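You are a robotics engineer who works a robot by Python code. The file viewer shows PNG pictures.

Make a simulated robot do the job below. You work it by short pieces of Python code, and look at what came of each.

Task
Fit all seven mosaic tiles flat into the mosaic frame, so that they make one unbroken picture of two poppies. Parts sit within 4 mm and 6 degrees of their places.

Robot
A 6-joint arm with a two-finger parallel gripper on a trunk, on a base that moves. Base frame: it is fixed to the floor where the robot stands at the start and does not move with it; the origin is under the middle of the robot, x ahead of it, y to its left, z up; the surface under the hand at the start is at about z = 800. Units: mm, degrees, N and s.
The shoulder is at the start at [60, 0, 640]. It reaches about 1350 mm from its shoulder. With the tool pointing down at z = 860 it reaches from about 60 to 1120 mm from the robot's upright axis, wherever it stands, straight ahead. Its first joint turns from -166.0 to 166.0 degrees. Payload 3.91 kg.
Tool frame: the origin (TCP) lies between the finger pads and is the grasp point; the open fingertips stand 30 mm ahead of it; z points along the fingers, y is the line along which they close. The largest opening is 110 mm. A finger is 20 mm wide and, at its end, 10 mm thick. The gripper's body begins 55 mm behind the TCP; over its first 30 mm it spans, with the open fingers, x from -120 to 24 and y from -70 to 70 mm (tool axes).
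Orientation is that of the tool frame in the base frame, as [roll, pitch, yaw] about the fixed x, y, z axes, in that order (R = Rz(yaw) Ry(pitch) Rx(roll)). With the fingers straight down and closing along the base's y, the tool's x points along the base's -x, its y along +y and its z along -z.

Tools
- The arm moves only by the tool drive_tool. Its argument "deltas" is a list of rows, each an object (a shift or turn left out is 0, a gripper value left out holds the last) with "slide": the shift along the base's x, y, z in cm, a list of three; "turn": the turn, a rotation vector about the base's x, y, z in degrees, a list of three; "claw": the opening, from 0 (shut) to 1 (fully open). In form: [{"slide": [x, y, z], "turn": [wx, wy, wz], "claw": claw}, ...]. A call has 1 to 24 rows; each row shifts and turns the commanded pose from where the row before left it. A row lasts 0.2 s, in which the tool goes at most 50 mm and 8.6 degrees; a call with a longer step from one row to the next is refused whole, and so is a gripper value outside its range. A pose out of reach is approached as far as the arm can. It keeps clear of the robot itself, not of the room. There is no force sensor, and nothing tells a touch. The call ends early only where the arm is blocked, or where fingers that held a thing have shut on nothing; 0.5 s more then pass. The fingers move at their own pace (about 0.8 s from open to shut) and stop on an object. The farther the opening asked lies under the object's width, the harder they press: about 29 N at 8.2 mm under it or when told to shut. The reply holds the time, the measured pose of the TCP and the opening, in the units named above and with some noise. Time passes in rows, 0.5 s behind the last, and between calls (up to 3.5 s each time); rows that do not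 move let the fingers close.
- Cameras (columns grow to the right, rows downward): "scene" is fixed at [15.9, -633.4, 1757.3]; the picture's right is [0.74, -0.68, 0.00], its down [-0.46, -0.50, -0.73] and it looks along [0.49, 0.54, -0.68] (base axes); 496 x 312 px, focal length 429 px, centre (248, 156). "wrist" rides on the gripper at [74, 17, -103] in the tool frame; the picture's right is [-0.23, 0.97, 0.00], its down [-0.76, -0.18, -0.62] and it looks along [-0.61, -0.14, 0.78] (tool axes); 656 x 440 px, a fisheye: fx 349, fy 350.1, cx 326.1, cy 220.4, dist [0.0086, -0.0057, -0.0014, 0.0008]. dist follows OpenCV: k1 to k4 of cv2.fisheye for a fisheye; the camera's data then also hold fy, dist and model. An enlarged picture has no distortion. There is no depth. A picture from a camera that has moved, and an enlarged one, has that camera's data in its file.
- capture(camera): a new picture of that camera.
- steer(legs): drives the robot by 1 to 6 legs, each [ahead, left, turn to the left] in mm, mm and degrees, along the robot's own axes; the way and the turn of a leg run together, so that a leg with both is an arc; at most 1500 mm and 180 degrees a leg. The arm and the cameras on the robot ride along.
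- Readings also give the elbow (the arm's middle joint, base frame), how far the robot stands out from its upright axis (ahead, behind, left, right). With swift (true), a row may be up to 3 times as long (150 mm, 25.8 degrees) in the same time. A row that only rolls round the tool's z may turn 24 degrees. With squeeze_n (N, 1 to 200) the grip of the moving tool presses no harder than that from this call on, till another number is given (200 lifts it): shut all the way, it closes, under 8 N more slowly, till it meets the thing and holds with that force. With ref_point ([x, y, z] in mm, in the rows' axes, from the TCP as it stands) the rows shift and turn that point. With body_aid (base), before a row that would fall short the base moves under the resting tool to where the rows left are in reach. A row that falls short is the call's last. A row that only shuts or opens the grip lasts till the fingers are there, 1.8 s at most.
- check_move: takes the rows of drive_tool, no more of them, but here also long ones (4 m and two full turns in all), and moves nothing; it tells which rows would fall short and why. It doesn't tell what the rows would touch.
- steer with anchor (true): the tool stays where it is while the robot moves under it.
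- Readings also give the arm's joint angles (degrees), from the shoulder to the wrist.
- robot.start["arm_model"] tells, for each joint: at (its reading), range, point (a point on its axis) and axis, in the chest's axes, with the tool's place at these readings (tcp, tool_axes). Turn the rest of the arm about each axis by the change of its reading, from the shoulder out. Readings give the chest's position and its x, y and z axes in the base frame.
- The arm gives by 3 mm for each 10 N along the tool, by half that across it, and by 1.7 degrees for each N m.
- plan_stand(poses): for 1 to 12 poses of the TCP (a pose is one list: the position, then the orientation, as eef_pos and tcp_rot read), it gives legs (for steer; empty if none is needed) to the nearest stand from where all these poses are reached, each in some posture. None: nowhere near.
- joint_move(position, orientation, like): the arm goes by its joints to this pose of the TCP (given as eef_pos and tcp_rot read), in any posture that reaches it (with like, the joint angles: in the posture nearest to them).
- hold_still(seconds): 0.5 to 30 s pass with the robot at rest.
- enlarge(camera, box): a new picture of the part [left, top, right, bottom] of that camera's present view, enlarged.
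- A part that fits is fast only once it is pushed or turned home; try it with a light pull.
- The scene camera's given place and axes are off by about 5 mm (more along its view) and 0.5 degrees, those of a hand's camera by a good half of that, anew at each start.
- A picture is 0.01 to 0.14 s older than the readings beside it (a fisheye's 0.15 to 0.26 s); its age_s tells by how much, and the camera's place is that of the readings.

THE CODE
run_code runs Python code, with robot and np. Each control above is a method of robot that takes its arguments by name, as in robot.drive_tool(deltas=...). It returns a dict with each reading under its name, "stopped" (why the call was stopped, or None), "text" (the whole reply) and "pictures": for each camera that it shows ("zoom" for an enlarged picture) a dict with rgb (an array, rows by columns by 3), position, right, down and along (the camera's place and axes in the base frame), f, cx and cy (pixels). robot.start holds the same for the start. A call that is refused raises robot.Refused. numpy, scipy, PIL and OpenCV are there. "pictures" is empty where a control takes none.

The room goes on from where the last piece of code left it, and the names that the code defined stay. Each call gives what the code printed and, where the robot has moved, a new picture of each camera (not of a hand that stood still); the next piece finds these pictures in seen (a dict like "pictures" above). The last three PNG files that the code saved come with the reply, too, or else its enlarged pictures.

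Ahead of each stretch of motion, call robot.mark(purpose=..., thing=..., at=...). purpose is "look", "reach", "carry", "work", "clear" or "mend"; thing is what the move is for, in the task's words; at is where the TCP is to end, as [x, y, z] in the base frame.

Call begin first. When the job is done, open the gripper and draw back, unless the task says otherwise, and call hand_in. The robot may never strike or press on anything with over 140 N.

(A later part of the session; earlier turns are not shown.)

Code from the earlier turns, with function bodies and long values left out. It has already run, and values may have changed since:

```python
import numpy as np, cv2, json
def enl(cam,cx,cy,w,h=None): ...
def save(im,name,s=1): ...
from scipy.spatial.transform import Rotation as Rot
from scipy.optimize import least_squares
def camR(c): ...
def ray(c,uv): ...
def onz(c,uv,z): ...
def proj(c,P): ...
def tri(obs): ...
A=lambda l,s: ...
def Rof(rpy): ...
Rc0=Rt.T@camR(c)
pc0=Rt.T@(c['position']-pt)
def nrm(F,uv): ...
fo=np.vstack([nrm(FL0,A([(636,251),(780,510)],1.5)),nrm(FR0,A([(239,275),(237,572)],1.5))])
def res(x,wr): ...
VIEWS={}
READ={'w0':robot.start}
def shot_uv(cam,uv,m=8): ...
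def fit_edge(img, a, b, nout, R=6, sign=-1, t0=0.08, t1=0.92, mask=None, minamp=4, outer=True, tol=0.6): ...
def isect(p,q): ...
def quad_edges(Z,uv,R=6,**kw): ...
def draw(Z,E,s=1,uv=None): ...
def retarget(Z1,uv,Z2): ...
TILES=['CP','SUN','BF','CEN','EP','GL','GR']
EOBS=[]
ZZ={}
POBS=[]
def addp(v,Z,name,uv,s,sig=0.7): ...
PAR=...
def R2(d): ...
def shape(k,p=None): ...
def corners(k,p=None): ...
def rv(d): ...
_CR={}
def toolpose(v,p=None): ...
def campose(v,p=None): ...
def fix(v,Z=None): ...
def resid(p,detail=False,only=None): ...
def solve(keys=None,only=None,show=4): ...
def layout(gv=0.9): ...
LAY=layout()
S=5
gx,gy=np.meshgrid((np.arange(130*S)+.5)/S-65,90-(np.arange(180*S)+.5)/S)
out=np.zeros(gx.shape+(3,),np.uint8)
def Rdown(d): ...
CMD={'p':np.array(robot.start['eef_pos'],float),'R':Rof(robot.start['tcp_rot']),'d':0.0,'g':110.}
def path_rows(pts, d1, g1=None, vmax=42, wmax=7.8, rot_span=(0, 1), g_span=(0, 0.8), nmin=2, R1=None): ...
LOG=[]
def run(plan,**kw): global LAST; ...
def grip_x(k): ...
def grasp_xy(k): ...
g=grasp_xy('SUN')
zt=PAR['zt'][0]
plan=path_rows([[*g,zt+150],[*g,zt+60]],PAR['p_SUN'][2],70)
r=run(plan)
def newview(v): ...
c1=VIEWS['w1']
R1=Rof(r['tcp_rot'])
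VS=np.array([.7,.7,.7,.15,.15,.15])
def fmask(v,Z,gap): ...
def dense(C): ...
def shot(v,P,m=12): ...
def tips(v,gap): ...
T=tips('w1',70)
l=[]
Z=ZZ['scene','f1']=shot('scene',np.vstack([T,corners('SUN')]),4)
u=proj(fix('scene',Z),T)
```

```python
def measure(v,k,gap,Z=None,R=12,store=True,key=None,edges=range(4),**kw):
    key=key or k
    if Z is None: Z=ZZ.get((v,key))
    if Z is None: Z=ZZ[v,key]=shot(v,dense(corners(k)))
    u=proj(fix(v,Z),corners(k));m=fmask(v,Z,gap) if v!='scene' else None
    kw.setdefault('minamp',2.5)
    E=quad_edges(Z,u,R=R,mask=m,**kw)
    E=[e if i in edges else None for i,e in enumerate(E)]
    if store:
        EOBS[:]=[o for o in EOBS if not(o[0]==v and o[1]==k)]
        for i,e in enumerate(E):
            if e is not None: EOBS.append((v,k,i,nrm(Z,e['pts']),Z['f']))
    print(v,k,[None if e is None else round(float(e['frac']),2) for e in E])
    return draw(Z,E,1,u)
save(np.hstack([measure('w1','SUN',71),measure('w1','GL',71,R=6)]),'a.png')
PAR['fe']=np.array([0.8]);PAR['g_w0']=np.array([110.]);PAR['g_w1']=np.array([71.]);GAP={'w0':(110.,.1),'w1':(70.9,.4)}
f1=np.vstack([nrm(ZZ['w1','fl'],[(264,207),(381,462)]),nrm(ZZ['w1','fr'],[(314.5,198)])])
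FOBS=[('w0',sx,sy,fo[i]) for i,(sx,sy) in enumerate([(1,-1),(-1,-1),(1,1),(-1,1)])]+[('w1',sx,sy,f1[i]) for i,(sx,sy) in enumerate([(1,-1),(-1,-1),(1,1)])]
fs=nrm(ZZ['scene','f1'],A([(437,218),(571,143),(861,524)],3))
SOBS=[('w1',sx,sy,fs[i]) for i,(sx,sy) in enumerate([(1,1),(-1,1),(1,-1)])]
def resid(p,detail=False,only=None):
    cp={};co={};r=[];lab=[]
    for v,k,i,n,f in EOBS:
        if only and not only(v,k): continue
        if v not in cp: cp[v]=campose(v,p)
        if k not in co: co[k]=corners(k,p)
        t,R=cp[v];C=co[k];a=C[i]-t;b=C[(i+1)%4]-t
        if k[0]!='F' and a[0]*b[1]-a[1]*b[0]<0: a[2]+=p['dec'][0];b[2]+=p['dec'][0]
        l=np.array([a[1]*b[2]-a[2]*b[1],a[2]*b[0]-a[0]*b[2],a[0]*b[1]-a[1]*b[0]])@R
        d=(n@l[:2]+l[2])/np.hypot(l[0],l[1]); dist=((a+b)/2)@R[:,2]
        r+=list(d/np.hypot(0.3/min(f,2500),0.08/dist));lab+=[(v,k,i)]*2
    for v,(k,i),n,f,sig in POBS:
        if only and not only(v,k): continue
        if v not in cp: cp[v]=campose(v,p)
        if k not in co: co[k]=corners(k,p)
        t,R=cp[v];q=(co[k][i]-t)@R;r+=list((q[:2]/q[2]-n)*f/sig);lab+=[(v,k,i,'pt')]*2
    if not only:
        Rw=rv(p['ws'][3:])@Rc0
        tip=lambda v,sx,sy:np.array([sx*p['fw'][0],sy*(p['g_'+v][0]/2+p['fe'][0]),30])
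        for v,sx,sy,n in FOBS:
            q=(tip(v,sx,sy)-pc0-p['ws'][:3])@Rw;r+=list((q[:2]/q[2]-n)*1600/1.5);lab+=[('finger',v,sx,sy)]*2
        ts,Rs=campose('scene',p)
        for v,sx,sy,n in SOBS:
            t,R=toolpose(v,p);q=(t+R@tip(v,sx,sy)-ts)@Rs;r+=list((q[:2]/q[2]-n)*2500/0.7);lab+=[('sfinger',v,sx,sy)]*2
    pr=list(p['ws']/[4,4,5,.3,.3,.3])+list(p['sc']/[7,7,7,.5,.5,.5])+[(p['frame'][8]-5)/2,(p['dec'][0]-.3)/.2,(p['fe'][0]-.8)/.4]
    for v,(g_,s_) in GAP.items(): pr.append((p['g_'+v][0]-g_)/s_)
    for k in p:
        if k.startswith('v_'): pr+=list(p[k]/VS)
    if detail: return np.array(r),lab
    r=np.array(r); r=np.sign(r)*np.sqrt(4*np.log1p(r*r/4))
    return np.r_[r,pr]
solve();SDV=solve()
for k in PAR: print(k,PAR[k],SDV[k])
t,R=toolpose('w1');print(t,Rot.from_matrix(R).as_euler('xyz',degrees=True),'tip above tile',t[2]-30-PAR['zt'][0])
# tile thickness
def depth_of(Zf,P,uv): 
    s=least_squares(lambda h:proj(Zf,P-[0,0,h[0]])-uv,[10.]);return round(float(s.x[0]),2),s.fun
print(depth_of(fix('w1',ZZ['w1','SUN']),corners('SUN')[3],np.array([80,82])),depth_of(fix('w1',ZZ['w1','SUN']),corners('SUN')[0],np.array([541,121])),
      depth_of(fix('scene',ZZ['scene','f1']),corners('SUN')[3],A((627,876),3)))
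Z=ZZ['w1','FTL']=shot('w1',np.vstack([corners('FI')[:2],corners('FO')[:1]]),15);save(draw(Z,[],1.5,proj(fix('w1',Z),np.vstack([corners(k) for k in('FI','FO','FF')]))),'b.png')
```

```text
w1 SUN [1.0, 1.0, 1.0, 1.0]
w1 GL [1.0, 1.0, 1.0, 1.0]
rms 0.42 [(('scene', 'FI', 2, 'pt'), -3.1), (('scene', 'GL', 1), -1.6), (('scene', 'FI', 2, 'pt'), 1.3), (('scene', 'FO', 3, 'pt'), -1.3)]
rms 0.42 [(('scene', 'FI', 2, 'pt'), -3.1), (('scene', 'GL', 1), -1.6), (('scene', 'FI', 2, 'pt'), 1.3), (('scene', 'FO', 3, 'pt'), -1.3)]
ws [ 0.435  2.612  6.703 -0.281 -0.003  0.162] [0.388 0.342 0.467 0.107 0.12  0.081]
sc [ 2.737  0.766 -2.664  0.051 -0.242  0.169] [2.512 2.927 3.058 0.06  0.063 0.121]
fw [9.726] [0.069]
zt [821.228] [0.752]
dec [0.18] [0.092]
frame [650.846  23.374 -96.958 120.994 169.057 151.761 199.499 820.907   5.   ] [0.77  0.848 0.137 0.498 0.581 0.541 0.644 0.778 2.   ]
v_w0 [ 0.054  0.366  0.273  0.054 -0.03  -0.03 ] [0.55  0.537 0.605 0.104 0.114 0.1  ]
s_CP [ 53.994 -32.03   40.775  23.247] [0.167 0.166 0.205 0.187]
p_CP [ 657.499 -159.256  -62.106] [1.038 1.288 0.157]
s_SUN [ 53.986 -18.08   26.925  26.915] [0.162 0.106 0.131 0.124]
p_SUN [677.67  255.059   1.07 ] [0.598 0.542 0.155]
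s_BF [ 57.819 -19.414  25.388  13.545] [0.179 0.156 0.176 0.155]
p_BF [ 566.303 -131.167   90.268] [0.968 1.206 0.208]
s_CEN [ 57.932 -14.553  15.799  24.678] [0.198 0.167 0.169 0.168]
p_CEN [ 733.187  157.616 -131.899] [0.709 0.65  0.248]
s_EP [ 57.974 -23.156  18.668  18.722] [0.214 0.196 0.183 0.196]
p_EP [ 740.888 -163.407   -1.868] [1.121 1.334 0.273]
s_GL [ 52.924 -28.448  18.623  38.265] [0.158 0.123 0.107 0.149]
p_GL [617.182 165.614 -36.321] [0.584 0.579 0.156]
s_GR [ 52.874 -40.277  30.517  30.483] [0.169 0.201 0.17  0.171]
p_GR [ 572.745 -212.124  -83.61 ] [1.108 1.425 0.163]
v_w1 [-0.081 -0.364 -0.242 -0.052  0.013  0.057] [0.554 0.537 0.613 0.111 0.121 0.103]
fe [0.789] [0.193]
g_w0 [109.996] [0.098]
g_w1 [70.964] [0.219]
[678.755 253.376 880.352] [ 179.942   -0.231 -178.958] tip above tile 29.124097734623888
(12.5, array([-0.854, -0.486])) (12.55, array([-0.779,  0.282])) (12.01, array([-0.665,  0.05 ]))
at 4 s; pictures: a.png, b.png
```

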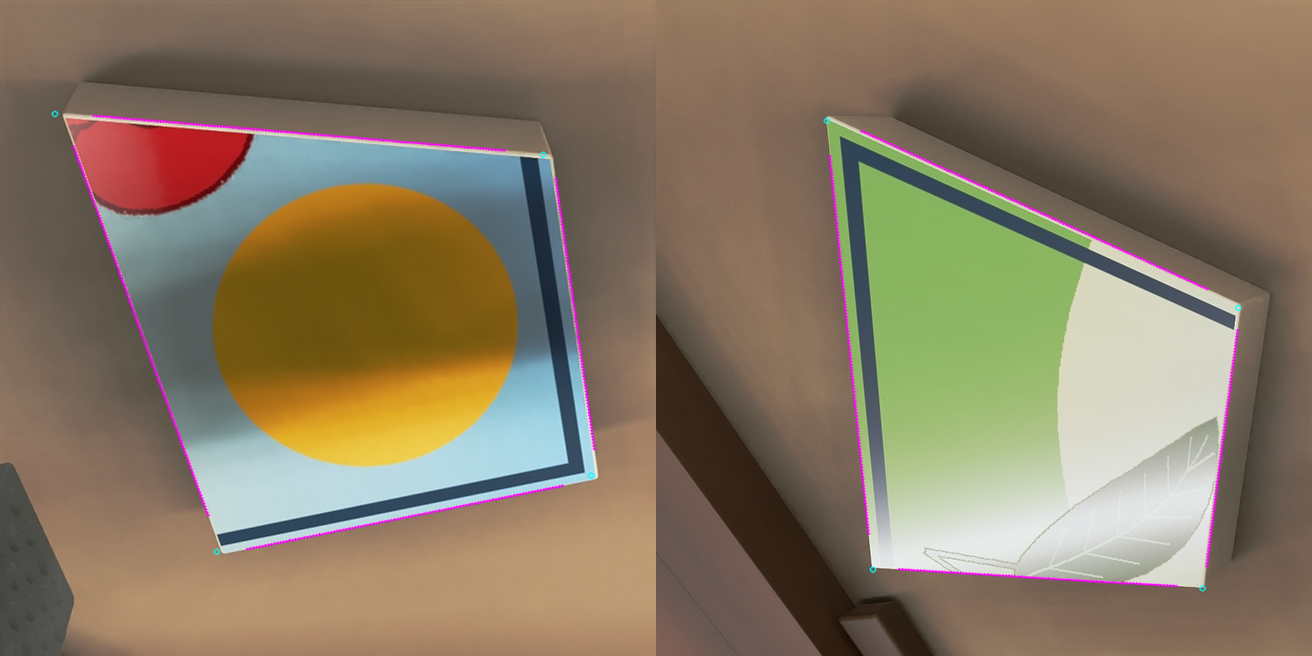

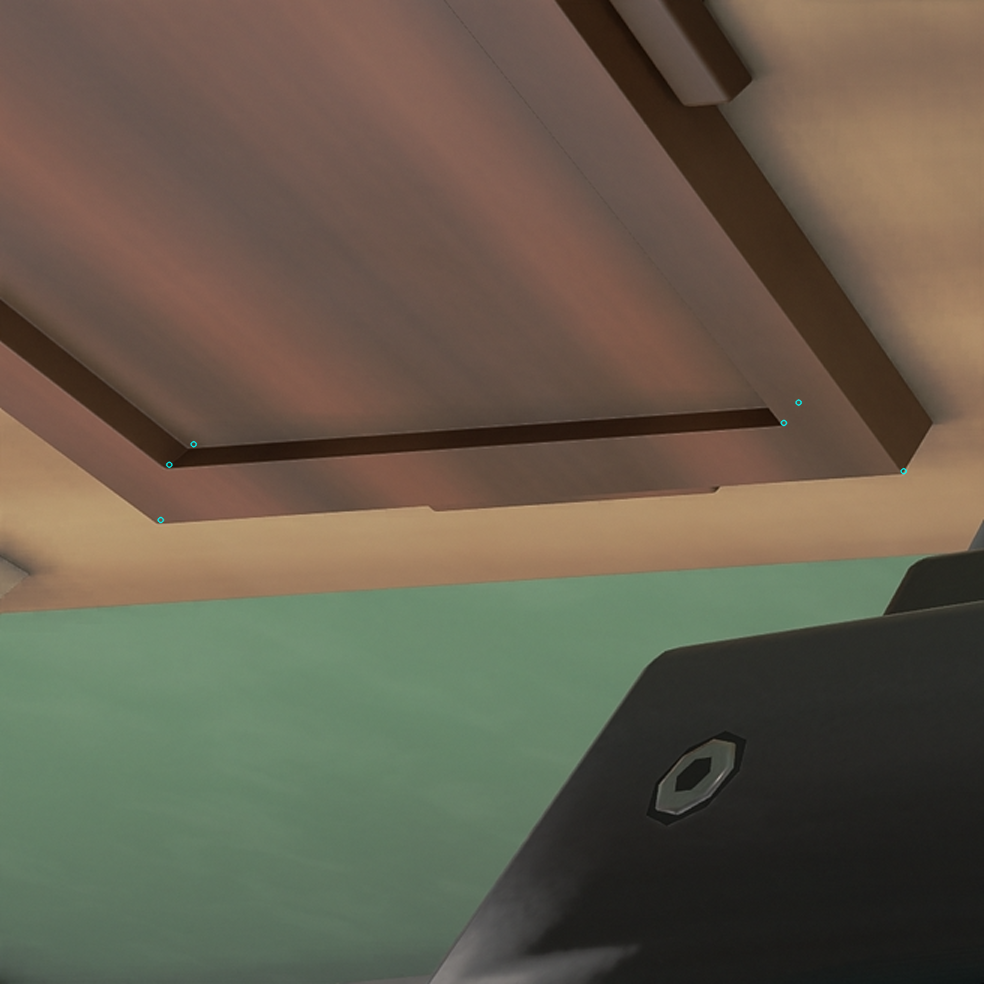

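```python
for nm,uv in {('FO',0):(904,474),('FO',1):(160,523),('FI',0):(784,425),('FI',1):(169,468),('FF',1):(193,447)}.items(): addp('w1',ZZ['w1','FTL'],nm,uv,1.5)
SDV=solve();print(PAR['frame'],PAR['zt'])
def sync(v):
    t,R=toolpose(v);d=(Rot.from_matrix(R).as_euler('xyz',degrees=True)[2]-180-CMD['d']+180)%360-180
    print('est-cmd',t-CMD['p'],Rot.from_matrix(R@CMD['R'].T).as_rotvec(degrees=True))
    CMD.update(p=t,R=R,d=CMD['d']+d)
def pick_d(k,near):
    a=PAR['p_'+k][2];return a+180*round((near-a)/180)
def grasp(k,depth):
    rows,end=path_rows([[*grasp_xy(k),PAR['zt'][0]+40],[*grasp_xy(k),PAR['zt'][0]+30-depth]],pick_d(k,CMD['d']),nmin=4)
    rows+=[{},{'claw':0.0}];end['g']=float(PAR['s_'+k][0])
    return run((rows,end),squeeze_n=16)
sync('w1');r=grasp('SUN',5.0);print(r['text'])
newview('w2')
save(np.hstack([measure('w2','SUN',54,store=False),measure('w2','GL',54,store=False)]),'a.png')
T=tips('w2',55);Z=ZZ['scene','f2']=shot('scene',np.vstack([T,corners('SUN')]),4);u=proj(fix('scene',Z),np.vstack([T,corners('SUN')]));print(u*3);save(draw(Z,[],3,u),'c.png')
```

```text
rms 0.42 [(('scene', 'FI', 2, 'pt'), -3.1), (('scene', 'GL', 1), -1.7), (('scene', 'FO', 3, 'pt'), -1.3), (('scene', 'FI', 2, 'pt'), 1.3)]
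[651.037  23.423 -96.928 120.973 169.209 151.778 199.677 820.896   4.984] [821.207]
est-cmd [-0.139 -0.903  2.138] [ 0.097  0.288 -0.086]
cmd [677.444 255.079 846.207] 1.09 | read [677.5, 254.5, 846.6] [-179.9, 0.4, -178.9] gap 53.4 t 6.2
time: 6.2
eef_pos: [677.5, 254.5, 846.6]
tcp_rot: [-179.9, 0.4, -178.9]
finger_gap: 53.4
joint angles: [-22.4, 9.0, 0.0, 103.2, -0.2, 67.4, 21.4]
elbow: [189.6, 55.3, 1217.8]
joints allow a turn about the tool's z of: [150.0, -190.0]
robot x, y, heading: [-2.8, -3.1, 0.0]
stands out: [800.0, 305.0, 316.0, 305.0]
chest position: [62.2, 0.9, 639.1]
chest axes: [[1.0, 0.0, -0.0034], [0.0, 1.0, -0.001], [0.0034, 0.001, 1.0]]
tool from cam [676.448 254.278 845.44 ] [ 179.97     0.114 -178.96 ]
w2 SUN [None, 1.0, 1.0, 1.0]
w2 GL [1.0, 0.95, 1.0, 1.0]
[[ 816.704  688.645]
 [ 982.522  590.022]
 [ 422.492  396.941]
 [ 587.644  302.235]
 [ 355.042  381.933]
 [ 736.693  164.353]
 [1125.634  442.58 ]
 [ 588.763  759.887]]
at 6 s; pictures: scene, wrist, a.png, c.png
```

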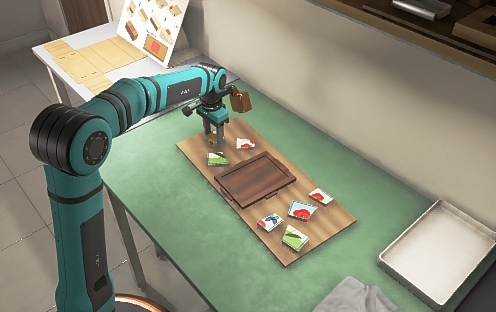

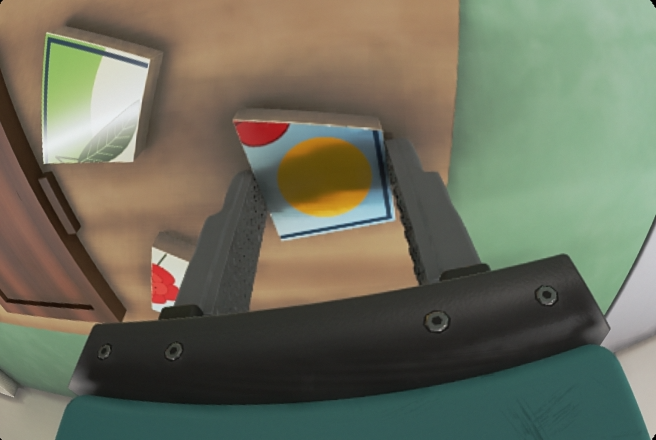

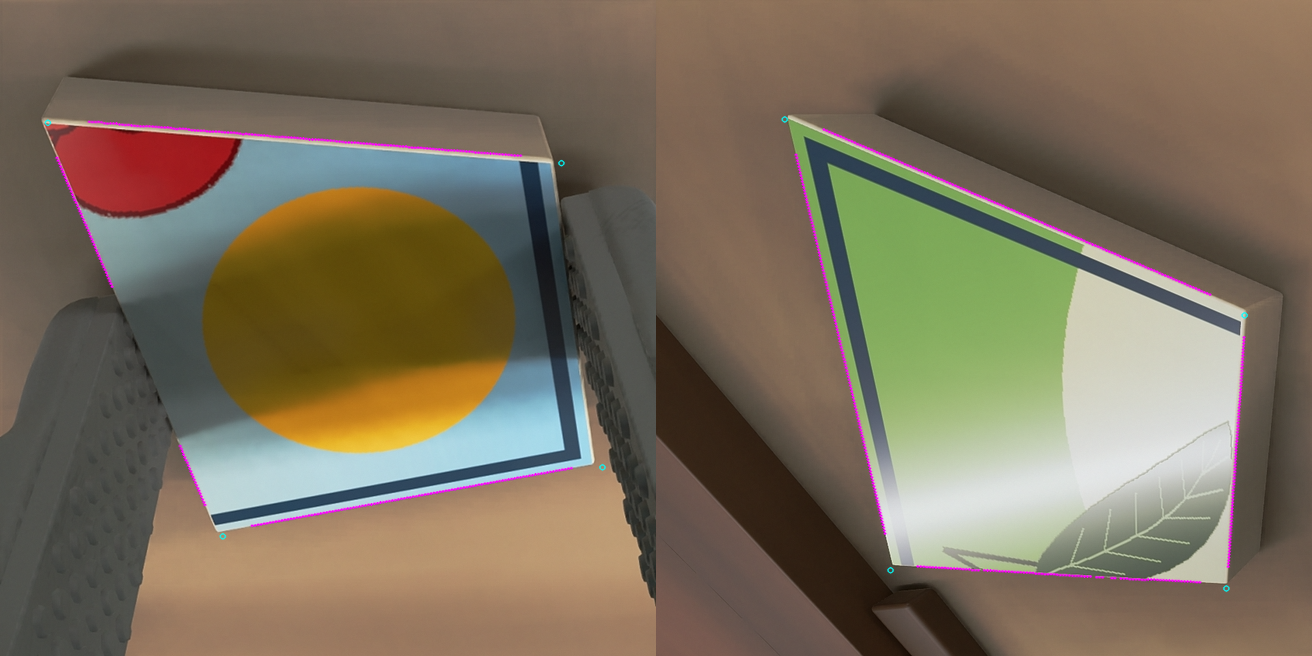

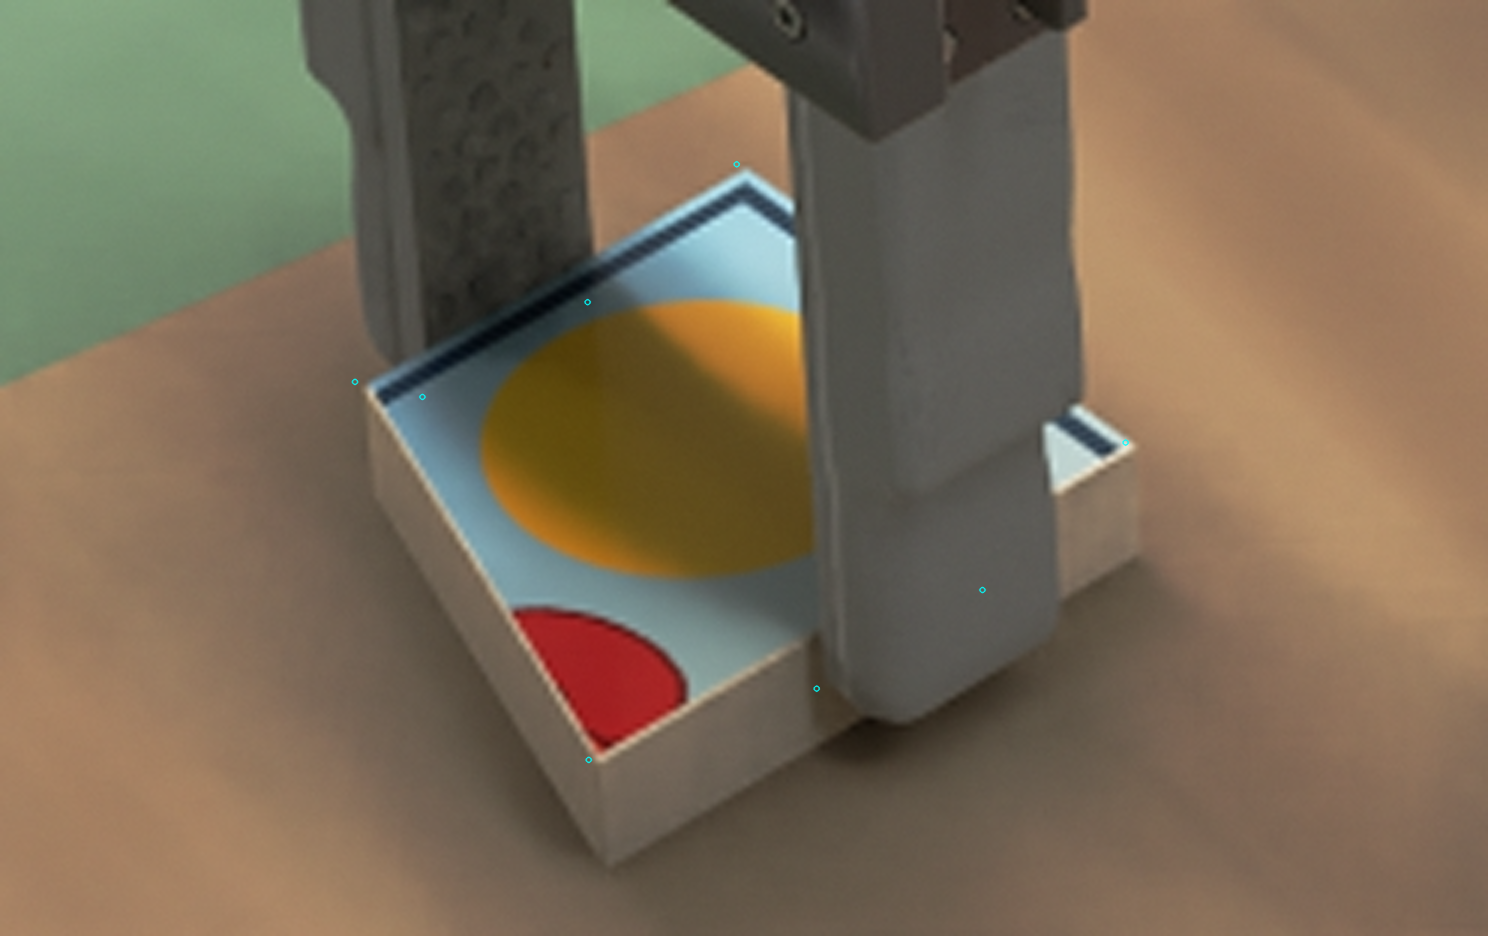

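```python
TH=12.2
STATE={k:k for k in TILES}  # present static key of each tile, or None while held
HELD={}
PAR['zp']=np.array([PAR['frame'][7]-5+TH])
def held_local(k,h): return np.c_[shape(k),np.zeros(4)]@(rv(h[3:6])@HELD['B']).T+h[:3]
def boxes_world(v,gap,skip=None):
    t,R=toolpose(v);B=[]
    for s in(-1,1):
        B.append([(x,s*(gap/2+y),z) for x in(-10.8,10.8) for y in(-0.7,11.5) for z in(30.7,-5)])
        B.append([(x,s*(gap/2+y),z) for x in(-11.5,11.5) for y in(-0.7,17) for z in(8,-55)])
    B.append([(x,y,z) for x in(-30,25) for y in(-72,72) for z in(-53,-58)])
    if HELD and skip!='held':
        L=held_local(HELD['k'],HELD['h']);L=L.mean(0)+(L-L.mean(0))*1.02;B.append(np.vstack([L-[0,0,.5],L+[0,0,TH+.3]]))
    B=[np.array(b)@R.T+t for b in B]
    return B
def occl(v,Z,gap,skip=None,hv=None):
    Zf=fix(v,Z);m=np.zeros(Z['rgb'].shape[:2],np.uint8)
    B=boxes_world(hv or v,gap,skip) if (hv or v)!='scene' else []
    for k,key in STATE.items():
        if key and key!=skip and '@' in key and (skip is None or '@' not in skip):
            L=corners(key);L=L.mean(0)+(L-L.mean(0))*1.02;B.append(np.vstack([L+[0,0,.5],L-[0,0,TH]]))
    for b in B:
        q=(b-Zf['position'])@camR(Zf);q[:,2]=np.maximum(q[:,2],1)
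        u=np.clip(q[:,:2]/q[:,2:]*Z['f']+[Z['cx'],Z['cy']],-30000,30000)
        cv2.fillConvexPoly(m,cv2.convexHull(np.round(u).astype(np.int32)),1)
    return lambda P:m[np.clip(P[:,1].astype(int),0,m.shape[0]-1),np.clip(P[:,0].astype(int),0,m.shape[1]-1)]==0
def gray(Z): return 100*np.log(Z['rgb'].astype(float)@np.array([0.3,0.45,0.25])+25)
def inview(v,P):
    u=proj(fix(v),P);W,H=(496,312) if v=='scene' else (656,440)
    ok=(u[:,0]>8)&(u[:,0]<W-8)&(u[:,1]>8)&(u[:,1]<H-8)
    if v!='scene': ok&=(u[:,1]<335-0.14*(u[:,0]-90))|(u[:,0]<80)|(u[:,0]>590)
    return ok
def take(v,tiles=None,frame=True,maxd=330):
    jobs=[];t,_=campose(v)
    for k in (TILES if tiles is None else tiles):
        key=STATE[k]
        if not key: continue
        P=dense(corners(key));ok=inview(v,P)
        if ok.sum()<6 or (v!='scene' and np.linalg.norm(P.mean(0)-t)>maxd): continue
        Z=ZZ[v,key]=shot(v,P[ok],12 if v!='scene' else 8);jobs.append((Z,[(key,i,.06,.94) for i in range(4)]))
    if frame:
        I,O=corners('FI'),corners('FO')
        for i in range(4):
            for a,b in((0.02,.5),(.5,.98)):
                s=np.linspace(a,b,8)[:,None];P=np.vstack([C[i]+s*(C[(i+1)%4]-C[i]) for C in(I,O)]);ok=inview(v,P)
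                if ok.sum()<5: continue
                Z=shot(v,P[ok],12 if v!='scene' else 5);jobs.append((Z,[(k,i,a,b) for k in('FI','FF','FO')]))
    return jobs
def fit_jobs(v,jobs,gap,mm=1.8,hv=None):
    keys={e[0] for _,es in jobs for e in es}
    EOBS[:]=[o for o in EOBS if not(o[0]==v and o[1] in keys)];out=[]
    for Z,es in jobs:
        Zf=fix(v,Z);img=gray(Z);E=[];m=occl(v,Z,gap,es[0][0],hv)
        for k,i,a,b in es:
            C=corners(k);P,Q=C[i]+a*(C[(i+1)%4]-C[i]),C[i]+b*(C[(i+1)%4]-C[i])
            dep=(np.array([P,Q])-Zf['position'])@Zf['along']
            if dep.min()<25: continue
            e=(Q-P)/np.linalg.norm(Q-P);no=np.array([-e[1],e[0],0]);M=(P+Q)/2
            face=(Zf['position']-M)@no/(Zf['position'][2]-M[2])
            if k=='FI':
                if face>-0.15: continue
                sg,outer=1,False
            elif k=='FF':
                if face>-0.15: continue
                sg,outer=-1,False
            elif k=='FO':
                if abs(face)<0.12: continue
                sg,outer=(-1 if face>0 else 1),False
            else: sg,outer=-1,(True if '@' not in k else None)
            u=proj(Zf,np.array([P,Q,M,M+no]))
            if np.linalg.norm(u[1]-u[0])>6000: continue
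            Rr=max(2.0,mm*Z['f']/dep.mean())
            f=fit_edge(img,u[0],u[1],u[3]-u[2],R=Rr,sign=sg,t0=0,t1=1,mask=m,minamp=2.5,outer=outer)
            if f is None or f['n']<12: continue
            E.append(f);EOBS.append((v,k,i,nrm(Z,f['pts']),Z['f']))
        out.append(draw(Z,E))
    return out
def sheet(l,name,n=4,s=0.6):
    l=[cv2.resize(x,None,fx=s,fy=s,interpolation=cv2.INTER_AREA) for x in l];l+=[np.zeros_like(l[0])]*(-len(l)%n)
    save(np.vstack([np.hstack(l[i:i+n]) for i in range(0,len(l),n)]),name)
JOBS={}
def locate(v,gap,**kw):
    JOBS[v]=take(v,**kw)
    for mm in(2.0,0.7):
        out=fit_jobs(v,JOBS[v],gap,mm);sd=solve(['v_'+v],only=lambda a,k:a==v,show=3)
    t,R=toolpose(v);print(v,'edges',sum(o[0]==v for o in EOBS),'tool',t,Rot.from_matrix(R).as_euler('xyz',degrees=True),'corr',PAR['v_'+v])
    return out
def inhand(v,show=None,Z=None,tilt=0.6):
    k=HELD['k'];t,R=toolpose(v)
    if Z is None: Z=ZZ[v,'held']=shot(v,dense(held_local(k,HELD['h'])@R.T+t),14)
    Zt=dict(Z);Rw=rv(PAR['ws'][3:])@Rc0;Zt.update(position=pc0+PAR['ws'][:3],right=Rw[:,0],down=Rw[:,1],along=Rw[:,2]);img=gray(Z)
    for Rr in(14,4):
        L=held_local(k,HELD['h']);E=[];ob=[];u0=proj(Zt,L)
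        for i in range(4):
            P,Q=L[i],L[(i+1)%4];segs=[(.05,.95)]
            if i%2==0:
                tt=np.sort((np.array([-11.5,11.5])-P[0])/(Q[0]-P[0]));segs=[(.02,tt[0]),(tt[1],.98)]
            for a,b in segs:
                if (b-a)*np.linalg.norm(Q-P)<2: continue
                u=proj(Zt,np.array([P+a*(Q-P),P+b*(Q-P)]))
                f=fit_edge(img,u[0],u[1],u.mean(0)-u0.mean(0),R=Rr,t0=0,t1=1,minamp=2.5,outer=True)
                if f: E.append(f);ob.append((i,nrm(Z,f['pts']),min(1,(f['n']/40)**.5)))
        def rs(h):
            L=held_local(k,h)-Zt['position'];r=[]
            for i,n,w in ob:
                a,b=L[i].copy(),L[(i+1)%4].copy()
                if a[0]*b[1]-a[1]*b[0]>0: a[2]-=PAR['dec'][0];b[2]-=PAR['dec'][0]
                l=np.cross(a,b)@Rw;r+=list(w*(n@l[:2]+l[2])/np.hypot(*l[:2])*140/0.08)
            return np.r_[r,h[3:5]/tilt]
        s=least_squares(rs,HELD['h'],loss='soft_l1',f_scale=1.5);HELD['h']=s.x
    print('in hand',k,s.x,'depth',round(30-s.x[2],2),'maxres',round(abs(s.fun).max(),1),len(ob))
    im=draw(Z,E,1,proj(Zt,held_local(k,s.x)))
    if show: save(im,show)
    return im
def hold(k,depth):
    B=Rdown(pick_d(k,CMD['d'])).T@rv([0,0,PAR['p_'+k][2]]);HELD.clear()
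    HELD.update(k=k,B=B,h=np.r_[B@[-grip_x(k),0,0]+[0,0,30-depth],0,0,0]);STATE[k]=None
hold('SUN',5);inhand('w2','a.png')
sheet(locate('w2',54),'b.png')
JOBS['sceneF']=take('scene',tiles=[]);sheet(fit_jobs('scene',JOBS['sceneF'],54,0.9),'c.png',3,1)
POBS[:]=[o for o in POBS if not(o[0]=='scene' and o[1]==('FI',2))]
SDV=solve([k for k in PAR if k!='zp']);print({k:PAR[k] for k in('ws','frame','zt','dec','fe')});print(toolpose('w2')[0])
```

```text
in hand SUN [-0.747 -0.089 25.067  0.009  0.109 -0.006] depth 4.93 maxres 0.4 6
rms 2.24 [(('w2', 'FO', 3), 7.8), (('w2', 'FO', 3), 5.5), (('w2', 'FO', 3), 4.1)]
rms 2.24 [(('w2', 'FO', 3), 7.8), (('w2', 'FO', 3), 5.5), (('w2', 'FO', 3), 4.1)]
w2 edges 13 tool [676.966 254.018 846.229] [ 179.995    0.203 -178.972] corr [ 0.518 -0.26   0.789 -0.023 -0.09  -0.013]
rms 0.44 [(('w0', 'FO', 2, 'pt'), -2.1), (('w0', 'FO', 3, 'pt'), -1.8), (('w0', 'FI', 3, 'pt'), -1.7), (('scene', 'GL', 1), -1.6)]
{'ws': array([ 0.62 ,  2.683,  6.727, -0.261, -0.07 ,  0.171]), 'frame': array([650.665,  23.292, -96.92 , 121.088, 169.447, 151.9  , 200.139, 821.04 ,   4.747]), 'zt': array([820.91]), 'dec': array([0.141]), 'fe': array([0.819])}
[676.797 254.177 845.854]
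at 6 s; pictures: a.png, b.png, c.png
```

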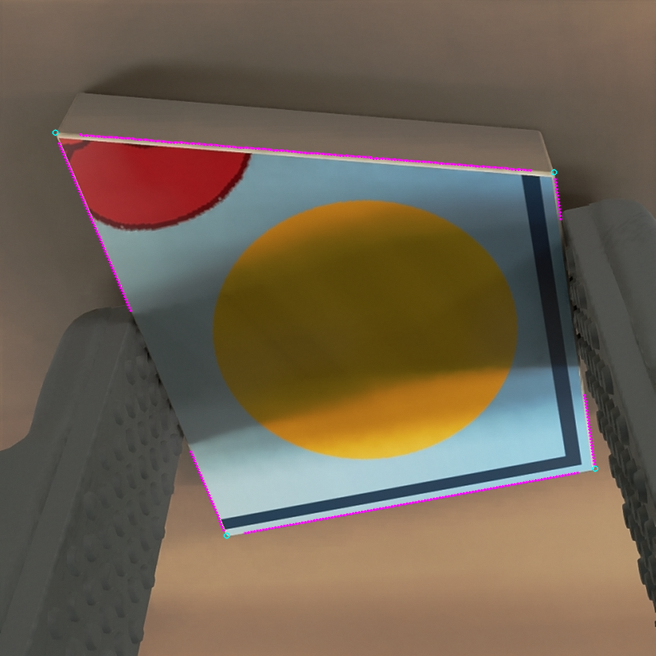

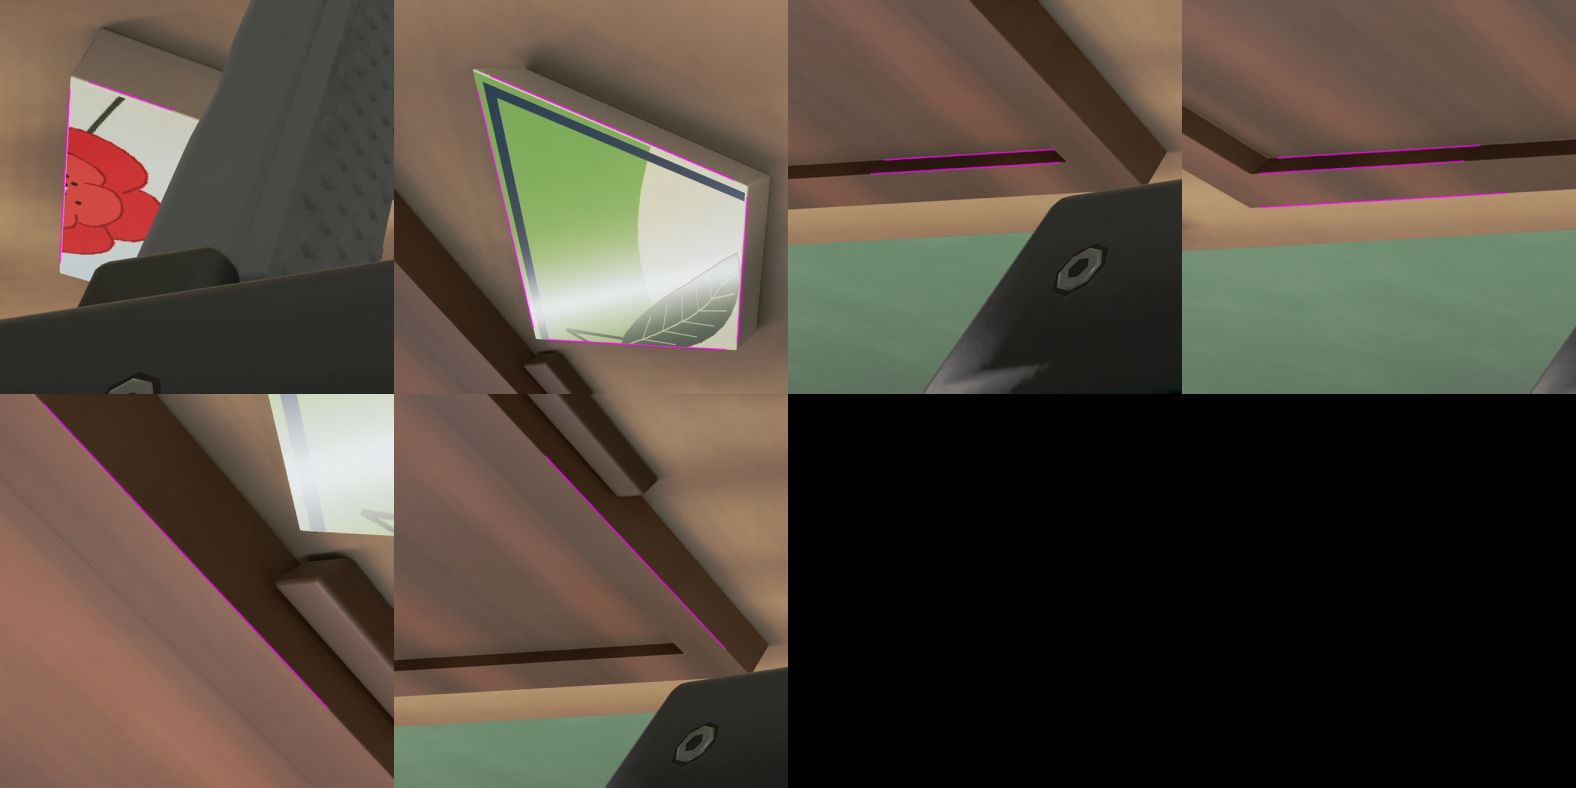

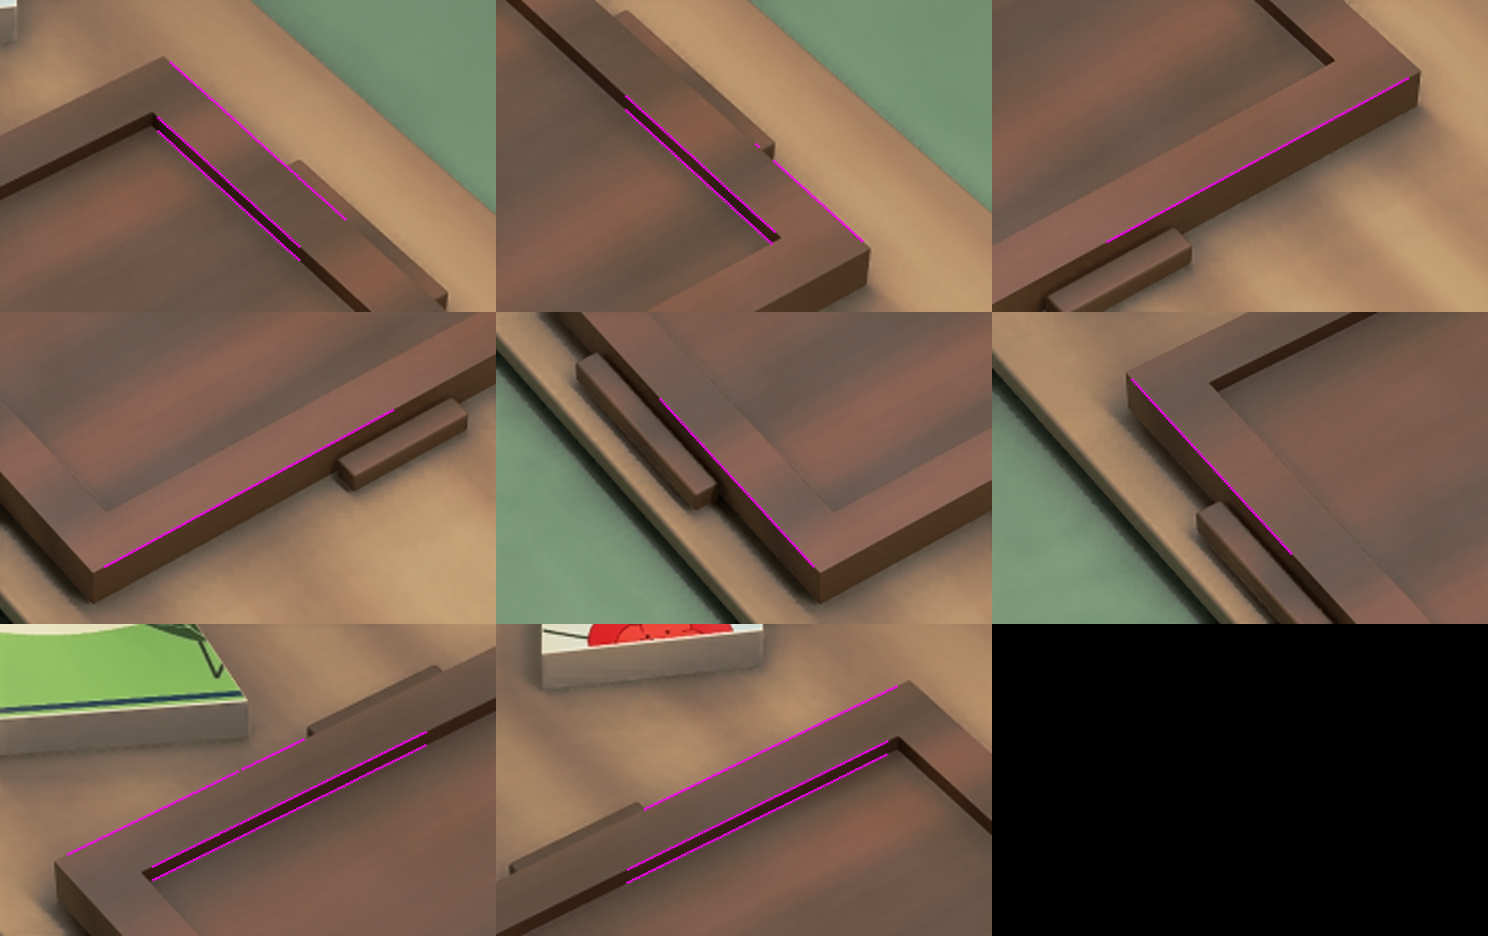

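```python
def gray(Z): return 1.3*(Z['rgb'].astype(float)@np.array([0.3,0.45,0.25]))
fit_jobs('scene',JOBS['sceneF'],54,0.9);fit_jobs('w2',JOBS['w2'],54,0.7)
def allkeys(): return [k for k in PAR if k!='zp' or any('@' in o[1] for o in EOBS)]
solve(allkeys());inhand('w2',Z=ZZ['w2','held']);print({k:PAR[k] for k in('ws','frame','zt','dec','fe')})
PAR['zp']=np.array([PAR['frame'][7]-PAR['frame'][8]+12.0])
def place_pose(k,dnear,up,xy=None,ang=0.):
    f=PAR['frame'];xy=layout()[k] if xy is None else np.asarray(xy)
    Rw=rv([0,0,f[2]+ang]);h=HELD['h'];Rl=rv([0,0,h[5]])@HELD['B'];R=Rw@Rl.T
    p=np.r_[f[:2]+R2(f[2])@xy,PAR['zp'][0]+up]-R@h[:3]
    d=Rot.from_matrix(R).as_euler('xyz',degrees=True)[2]-180;d+=360*round((dnear-d)/360)
    return p,d
NAME={'SUN':'mosaic tile with the sun','CP':'mosaic tile with the big poppy','BF':'mosaic tile with the butterfly','CEN':'middle mosaic tile','EP':'mosaic tile with the small poppy','GL':'mosaic tile with the left leaf','GR':'mosaic tile with the right leaf'}
def carry(dnear,up=18,**kw):
    k=HELD['k'];p,d=place_pose(k,dnear,up,**kw)
    plan=path_rows([CMD['p']+[0,0,75],p+[0,0,45],p],d,rot_span=(0.12,0.92),nmin=8)
    ck=robot.check_move(deltas=plan[0][:24])['text'];print(len(plan[0]),ck);assert 'every row' in ck
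    robot.mark(purpose='carry',thing=NAME[k],at=[float(p[0]),float(p[1]),float(p[2]-up)])
    return run(plan)
def where(v):
    t,R=toolpose(v);f=PAR['frame'];h=HELD['h'];k=HELD['k'];p=t+R@h[:3];Rl=rv([0,0,-f[2]])@R@rv(h[3:])@HELD['B']
    xy=R2(-f[2])@(p[:2]-f[:2]);print('held tile in frame',xy,'off',xy-layout()[k],'above place',round(p[2]-PAR['zp'][0],2),'rot',Rot.from_matrix(Rl).as_rotvec(degrees=True))
sync('w2');carry(-97,14)
newview('w3');inhand('w3','a.png');sheet(locate('w3',54),'b.png');solve(allkeys());inhand('w3',Z=ZZ['w3','held']);where('w3')
print({k:PAR[k] for k in('ws','frame','zt','dec','fe','v_w3')})
```

```text
rms 0.44 [(('w0', 'FO', 2, 'pt'), -2.1), (('w0', 'FO', 3, 'pt'), -1.8), (('w0', 'FI', 3, 'pt'), -1.7), (('scene', 'GL', 1), -1.7)]
in hand SUN [-0.759 -0.082 25.055  0.039  0.05   0.017] depth 4.95 maxres 0.4 6
{'ws': array([ 0.623,  2.691,  6.731, -0.259, -0.071,  0.172]), 'frame': array([650.675,  23.312, -96.914, 121.095, 169.443, 151.863, 200.09 , 821.091,   4.826]), 'zt': array([820.93]), 'dec': array([0.131]), 'fe': array([0.818])}
est-cmd [-0.634 -0.888 -0.372] [-0.042 -0.206 -0.034]
19 every row is in reach
cmd [703.328 -15.094 867.32 ] -96.9 | read [704.0, -14.3, 868.4] [-179.8, 0.2, 83.5] gap 53.4 t 10.8
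tool from cam [705.23  -16.498 868.075] [-179.837    0.101   83.423]
in hand SUN [-0.723 -0.014 24.942 -0.013  0.025  0.044] depth 5.06 maxres 0.4 6
rms 0.25 [(('w3', 'FF', 1), -0.5), (('w3', 'FI', 2), 0.4), (('w3', 'FF', 2), -0.4)]
rms 0.62 [(('w3', 'FO', 3), 1.9), (('w3', 'FF', 2), -0.8), (('w3', 'FO', 1), 0.8)]
w3 edges 12 tool [702.71  -15.064 867.21 ] [-179.807    0.143   83.421] corr [-2.52   1.435 -0.865 -0.039  0.035 -0.002]
rms 0.44 [(('w0', 'FO', 2, 'pt'), -2.1), (('w0', 'FO', 3, 'pt'), -2.0), (('w0', 'FI', 3, 'pt'), -1.9), (('scene', 'GL', 1), -1.6)]
in hand SUN [-0.826 -0.063 25.098 -0.039  0.028 -0.001] depth 4.9 maxres 0.4 6
held tile in frame [32.796 56.302] off [ 0.164 -0.732] above place 14.0 rot [-0.161 -0.052  0.237]
{'ws': array([ 0.757,  2.55 ,  6.602, -0.29 , -0.088,  0.117]), 'frame': array([651.772,  22.505, -96.812, 121.345, 170.018, 152.155, 200.732, 820.926,   4.808]), 'zt': array([820.783]), 'dec': array([0.134]), 'fe': array([0.869]), 'v_w3': array([-1.196,  0.598, -0.709,  0.025,  0.035,  0.001])}
at 11 s; pictures: scene, wrist, a.png, b.png
```

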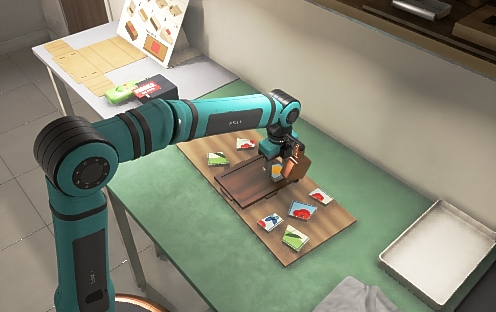

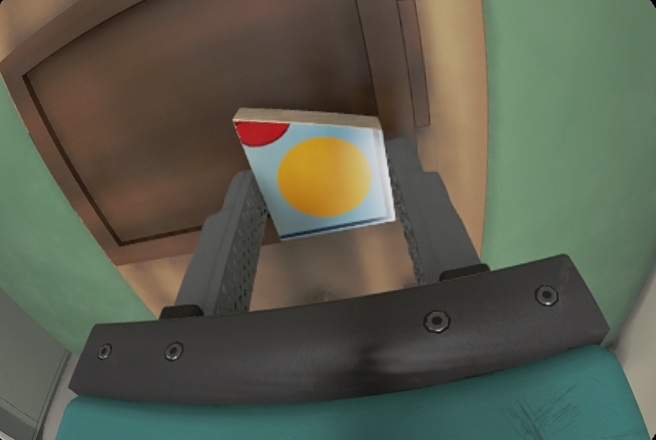

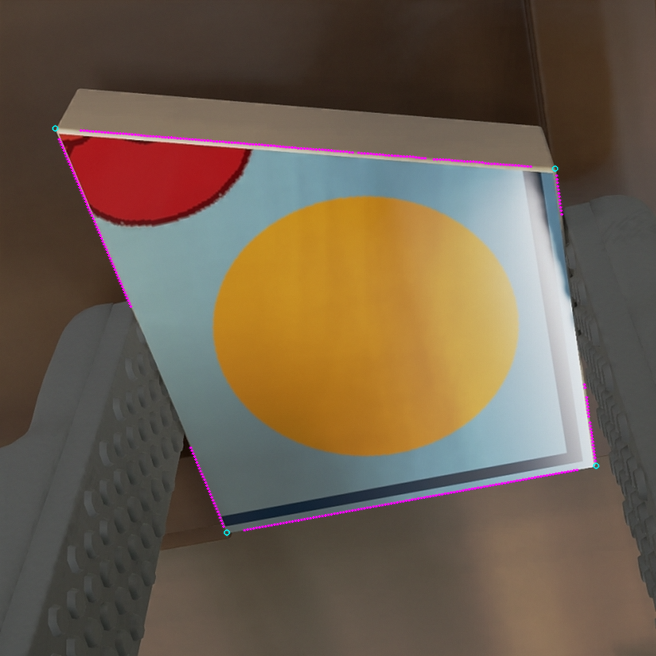

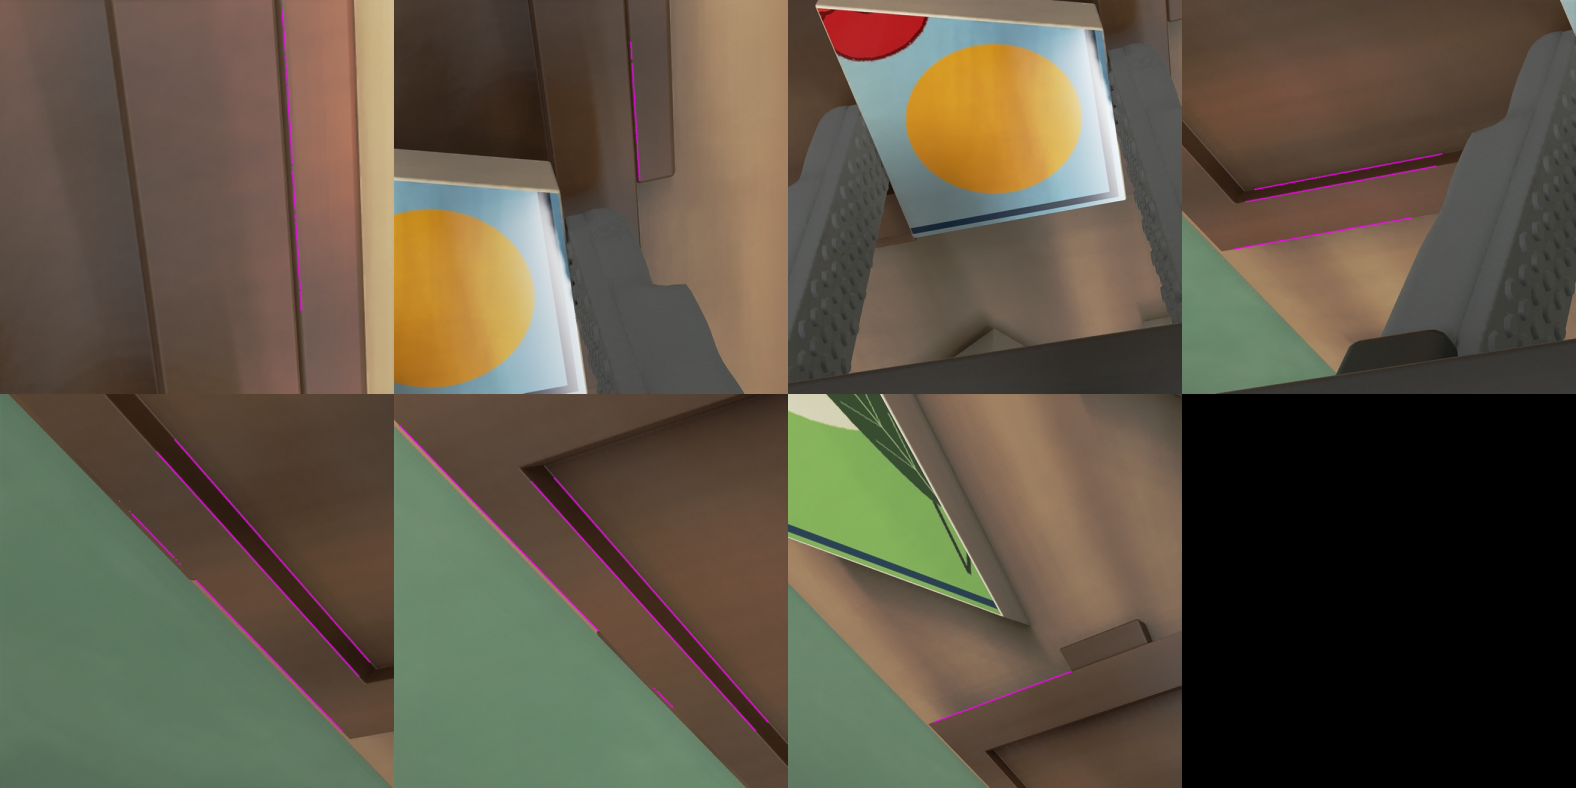

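```python
l=[];lr=[]
for v in('w0','w1','w2','w3'):
    R=Rof(READ[v]['tcp_rot']);l.append(R.T@(VIEWS[v]['position']-READ[v]['eef_pos']));lr.append(R.T@camR(VIEWS[v]))
print(np.array(l));Rn=Rot.from_matrix(lr).mean().as_matrix();print(Rot.from_matrix([x@Rn.T for x in lr]).as_rotvec(degrees=True))
pn=np.clip(np.mean(l,0),[73.6,16.6,-103.4],[74.4,17.4,-102.6])
PAR['ws']=np.r_[pc0+PAR['ws'][:3]-pn,Rot.from_matrix(rv(PAR['ws'][3:])@Rc0@Rn.T).as_rotvec(degrees=True)];pc0=pn;Rc0=Rn;print(pc0,PAR['ws'])
_TP={}
def toolpose(v,p=None):
    p=p or PAR
    if v not in _TP:
        R=camR(VIEWS[v])@Rc0.T;R=Rot.from_matrix([R,Rof(READ[v]['tcp_rot'])]).mean().as_matrix()
        _TP[v]=((VIEWS[v]['position']-R@pc0+READ[v]['eef_pos'])/2,R)
    t,R=_TP[v];d=p.get('v_'+v,np.zeros(6));return t+d[:3],rv(d[3:])@R
VS=np.array([.55,.55,.55,.12,.12,.12])
def fit_jobs(v,jobs,gap,mm=1.8,hv=None):
    keys={e[0] for _,es in jobs for e in es}
    EOBS[:]=[o for o in EOBS if not(o[0]==v and o[1] in keys)];out=[]
    for Z,es in jobs:
        Zf=fix(v,Z);img=gray(Z);E=[];m=occl(v,Z,gap,es[0][0],hv)
        for k,i,a,b in es:
            C=corners(k);e=(C[(i+1)%4]-C[i]);Ln=np.linalg.norm(e);e/=Ln;no=np.array([-e[1],e[0],0])
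            face=(Zf['position']-C[i])@no/(Zf['position'][2]-C[i][2])
            if k=='FO' and face<0:
                w=(42 if i%2==0 else 36)/Ln
                a,b=(a,.5-w) if a<.4 else (.5+w,b)
            P,Q=C[i]+a*Ln*e,C[i]+b*Ln*e;M=(P+Q)/2
            dep=(np.array([P,Q])-Zf['position'])@Zf['along']
            if dep.min()<25: continue
            if k in('FI','FF'):
                if face>-0.07: continue
                sg,outer=(1 if k=='FI' else -1),False
            elif k=='FO':
                if abs(face)<0.12: continue
                sg,outer=(-1 if face>0 else 1),False
            else: sg,outer=-1,(True if '@' not in k else None)
            u=proj(Zf,np.array([P,Q,M,M+no]))
            if np.linalg.norm(u[1]-u[0])>6000: continue
            Rr=max(2.0,mm*Z['f']/dep.mean())
            f=fit_edge(img,u[0],u[1],u[3]-u[2],R=Rr,sign=sg,t0=0,t1=1,mask=m,minamp=2.0,outer=outer)
            if f is None or f['n']<12: continue
            E.append(f);EOBS.append((v,k,i,nrm(Z,f['pts']),Z['f']))
        out.append(draw(Z,E))
    return out
for mm in(1.8,.7):
    out=fit_jobs('w3',JOBS['w3'],54,mm);solve(allkeys())
sheet(out,'b.png');inhand('w3',Z=ZZ['w3','held']);where('w3')
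print({k:PAR[k] for k in PAR if k[:2] not in('p_',)})
def scene_check(v,name='c.png'):
    t,R=toolpose(v);P=held_local(HELD['k'],HELD['h'])@R.T+t
    Z=shot('scene',P,14);u=proj(fix('scene',Z),np.vstack([P,P-[0,0,TH],corners('FI')]));save(draw(Z,[],3,u),name)
scene_check('w3')
```

```text
[[  73.68    15.22  -103.198]
 [  73.36    16.318 -104.344]
 [  74.212   14.862 -102.447]
 [  71.436   16.723 -103.009]]
[[ 0.044 -0.126 -0.088]
 [ 0.034 -0.009  0.128]
 [-0.085  0.161 -0.028]
 [ 0.007 -0.026 -0.011]]
[  73.6     16.6   -103.249] [ 0.838  1.17   6.653 -0.246 -0.214  0.03 ]
rms 0.81 [(('w3', 'FI', 0), 7.0), (('w3', 'FI', 0), 6.7), (('w3', 'FF', 3), 3.5), (('w3', 'FF', 3), 3.5)]
rms 0.97 [(('w3', 'FI', 0), 7.3), (('w3', 'FI', 0), 6.3), (('w3', 'FI', 0), 6.3), (('w3', 'FI', 0), 6.1)]
in hand SUN [-0.769 -0.041 25.    -0.053  0.139  0.019] depth 5.0 maxres 0.5 6
held tile in frame [32.722 56.043] off [ 0.203 -0.82 ] above place 14.46 rot [-0.133 -0.057  0.236]
{'ws': array([ 0.379,  1.124,  6.788, -0.265, -0.09 ,  0.056]), 'sc': array([ 4.772,  0.159, -2.623,  0.014, -0.249,  0.263]), 'fw': array([9.715]), 'zt': array([821.274]), 'dec': array([0.126]), 'frame': array([651.684,  22.808, -96.789, 120.939, 169.498, 151.61 , 200.038, 821.415,   4.802]), 'v_w0': array([ 0.158,  0.076,  0.196,  0.071, -0.038,  0.035]), 's_CP': array([ 53.968, -32.013,  40.801,  23.226]), 's_SUN': array([ 53.975, -18.098,  26.946,  26.935]), 's_BF': array([ 57.807, -19.404,  25.395,  13.543]), 's_CEN': array([ 57.941, -14.538,  15.786,  24.668]), 's_EP': array([ 57.973, -23.185,  18.677,  18.748]), 's_GL': array([ 52.848, -28.465,  18.638,  38.253]), 's_GR': array([ 52.855, -40.252,  30.53 ,  30.462]), 'v_w1': array([ 0.041,  0.119,  0.268, -0.051,  0.003,  0.007]), 'fe': array([0.749]), 'g_w0':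 array([109.993]), 'g_w1': array([70.981]), 'v_w2': array([ 0.034, -0.105,  0.129, -0.033, -0.017,  0.046]), 'zp': array([828.265]), 'v_w3': array([-0.253, -0.08 , -0.571,  0.015, -0.019, -0.039])}
at 11 s; pictures: b.png, c.png
```

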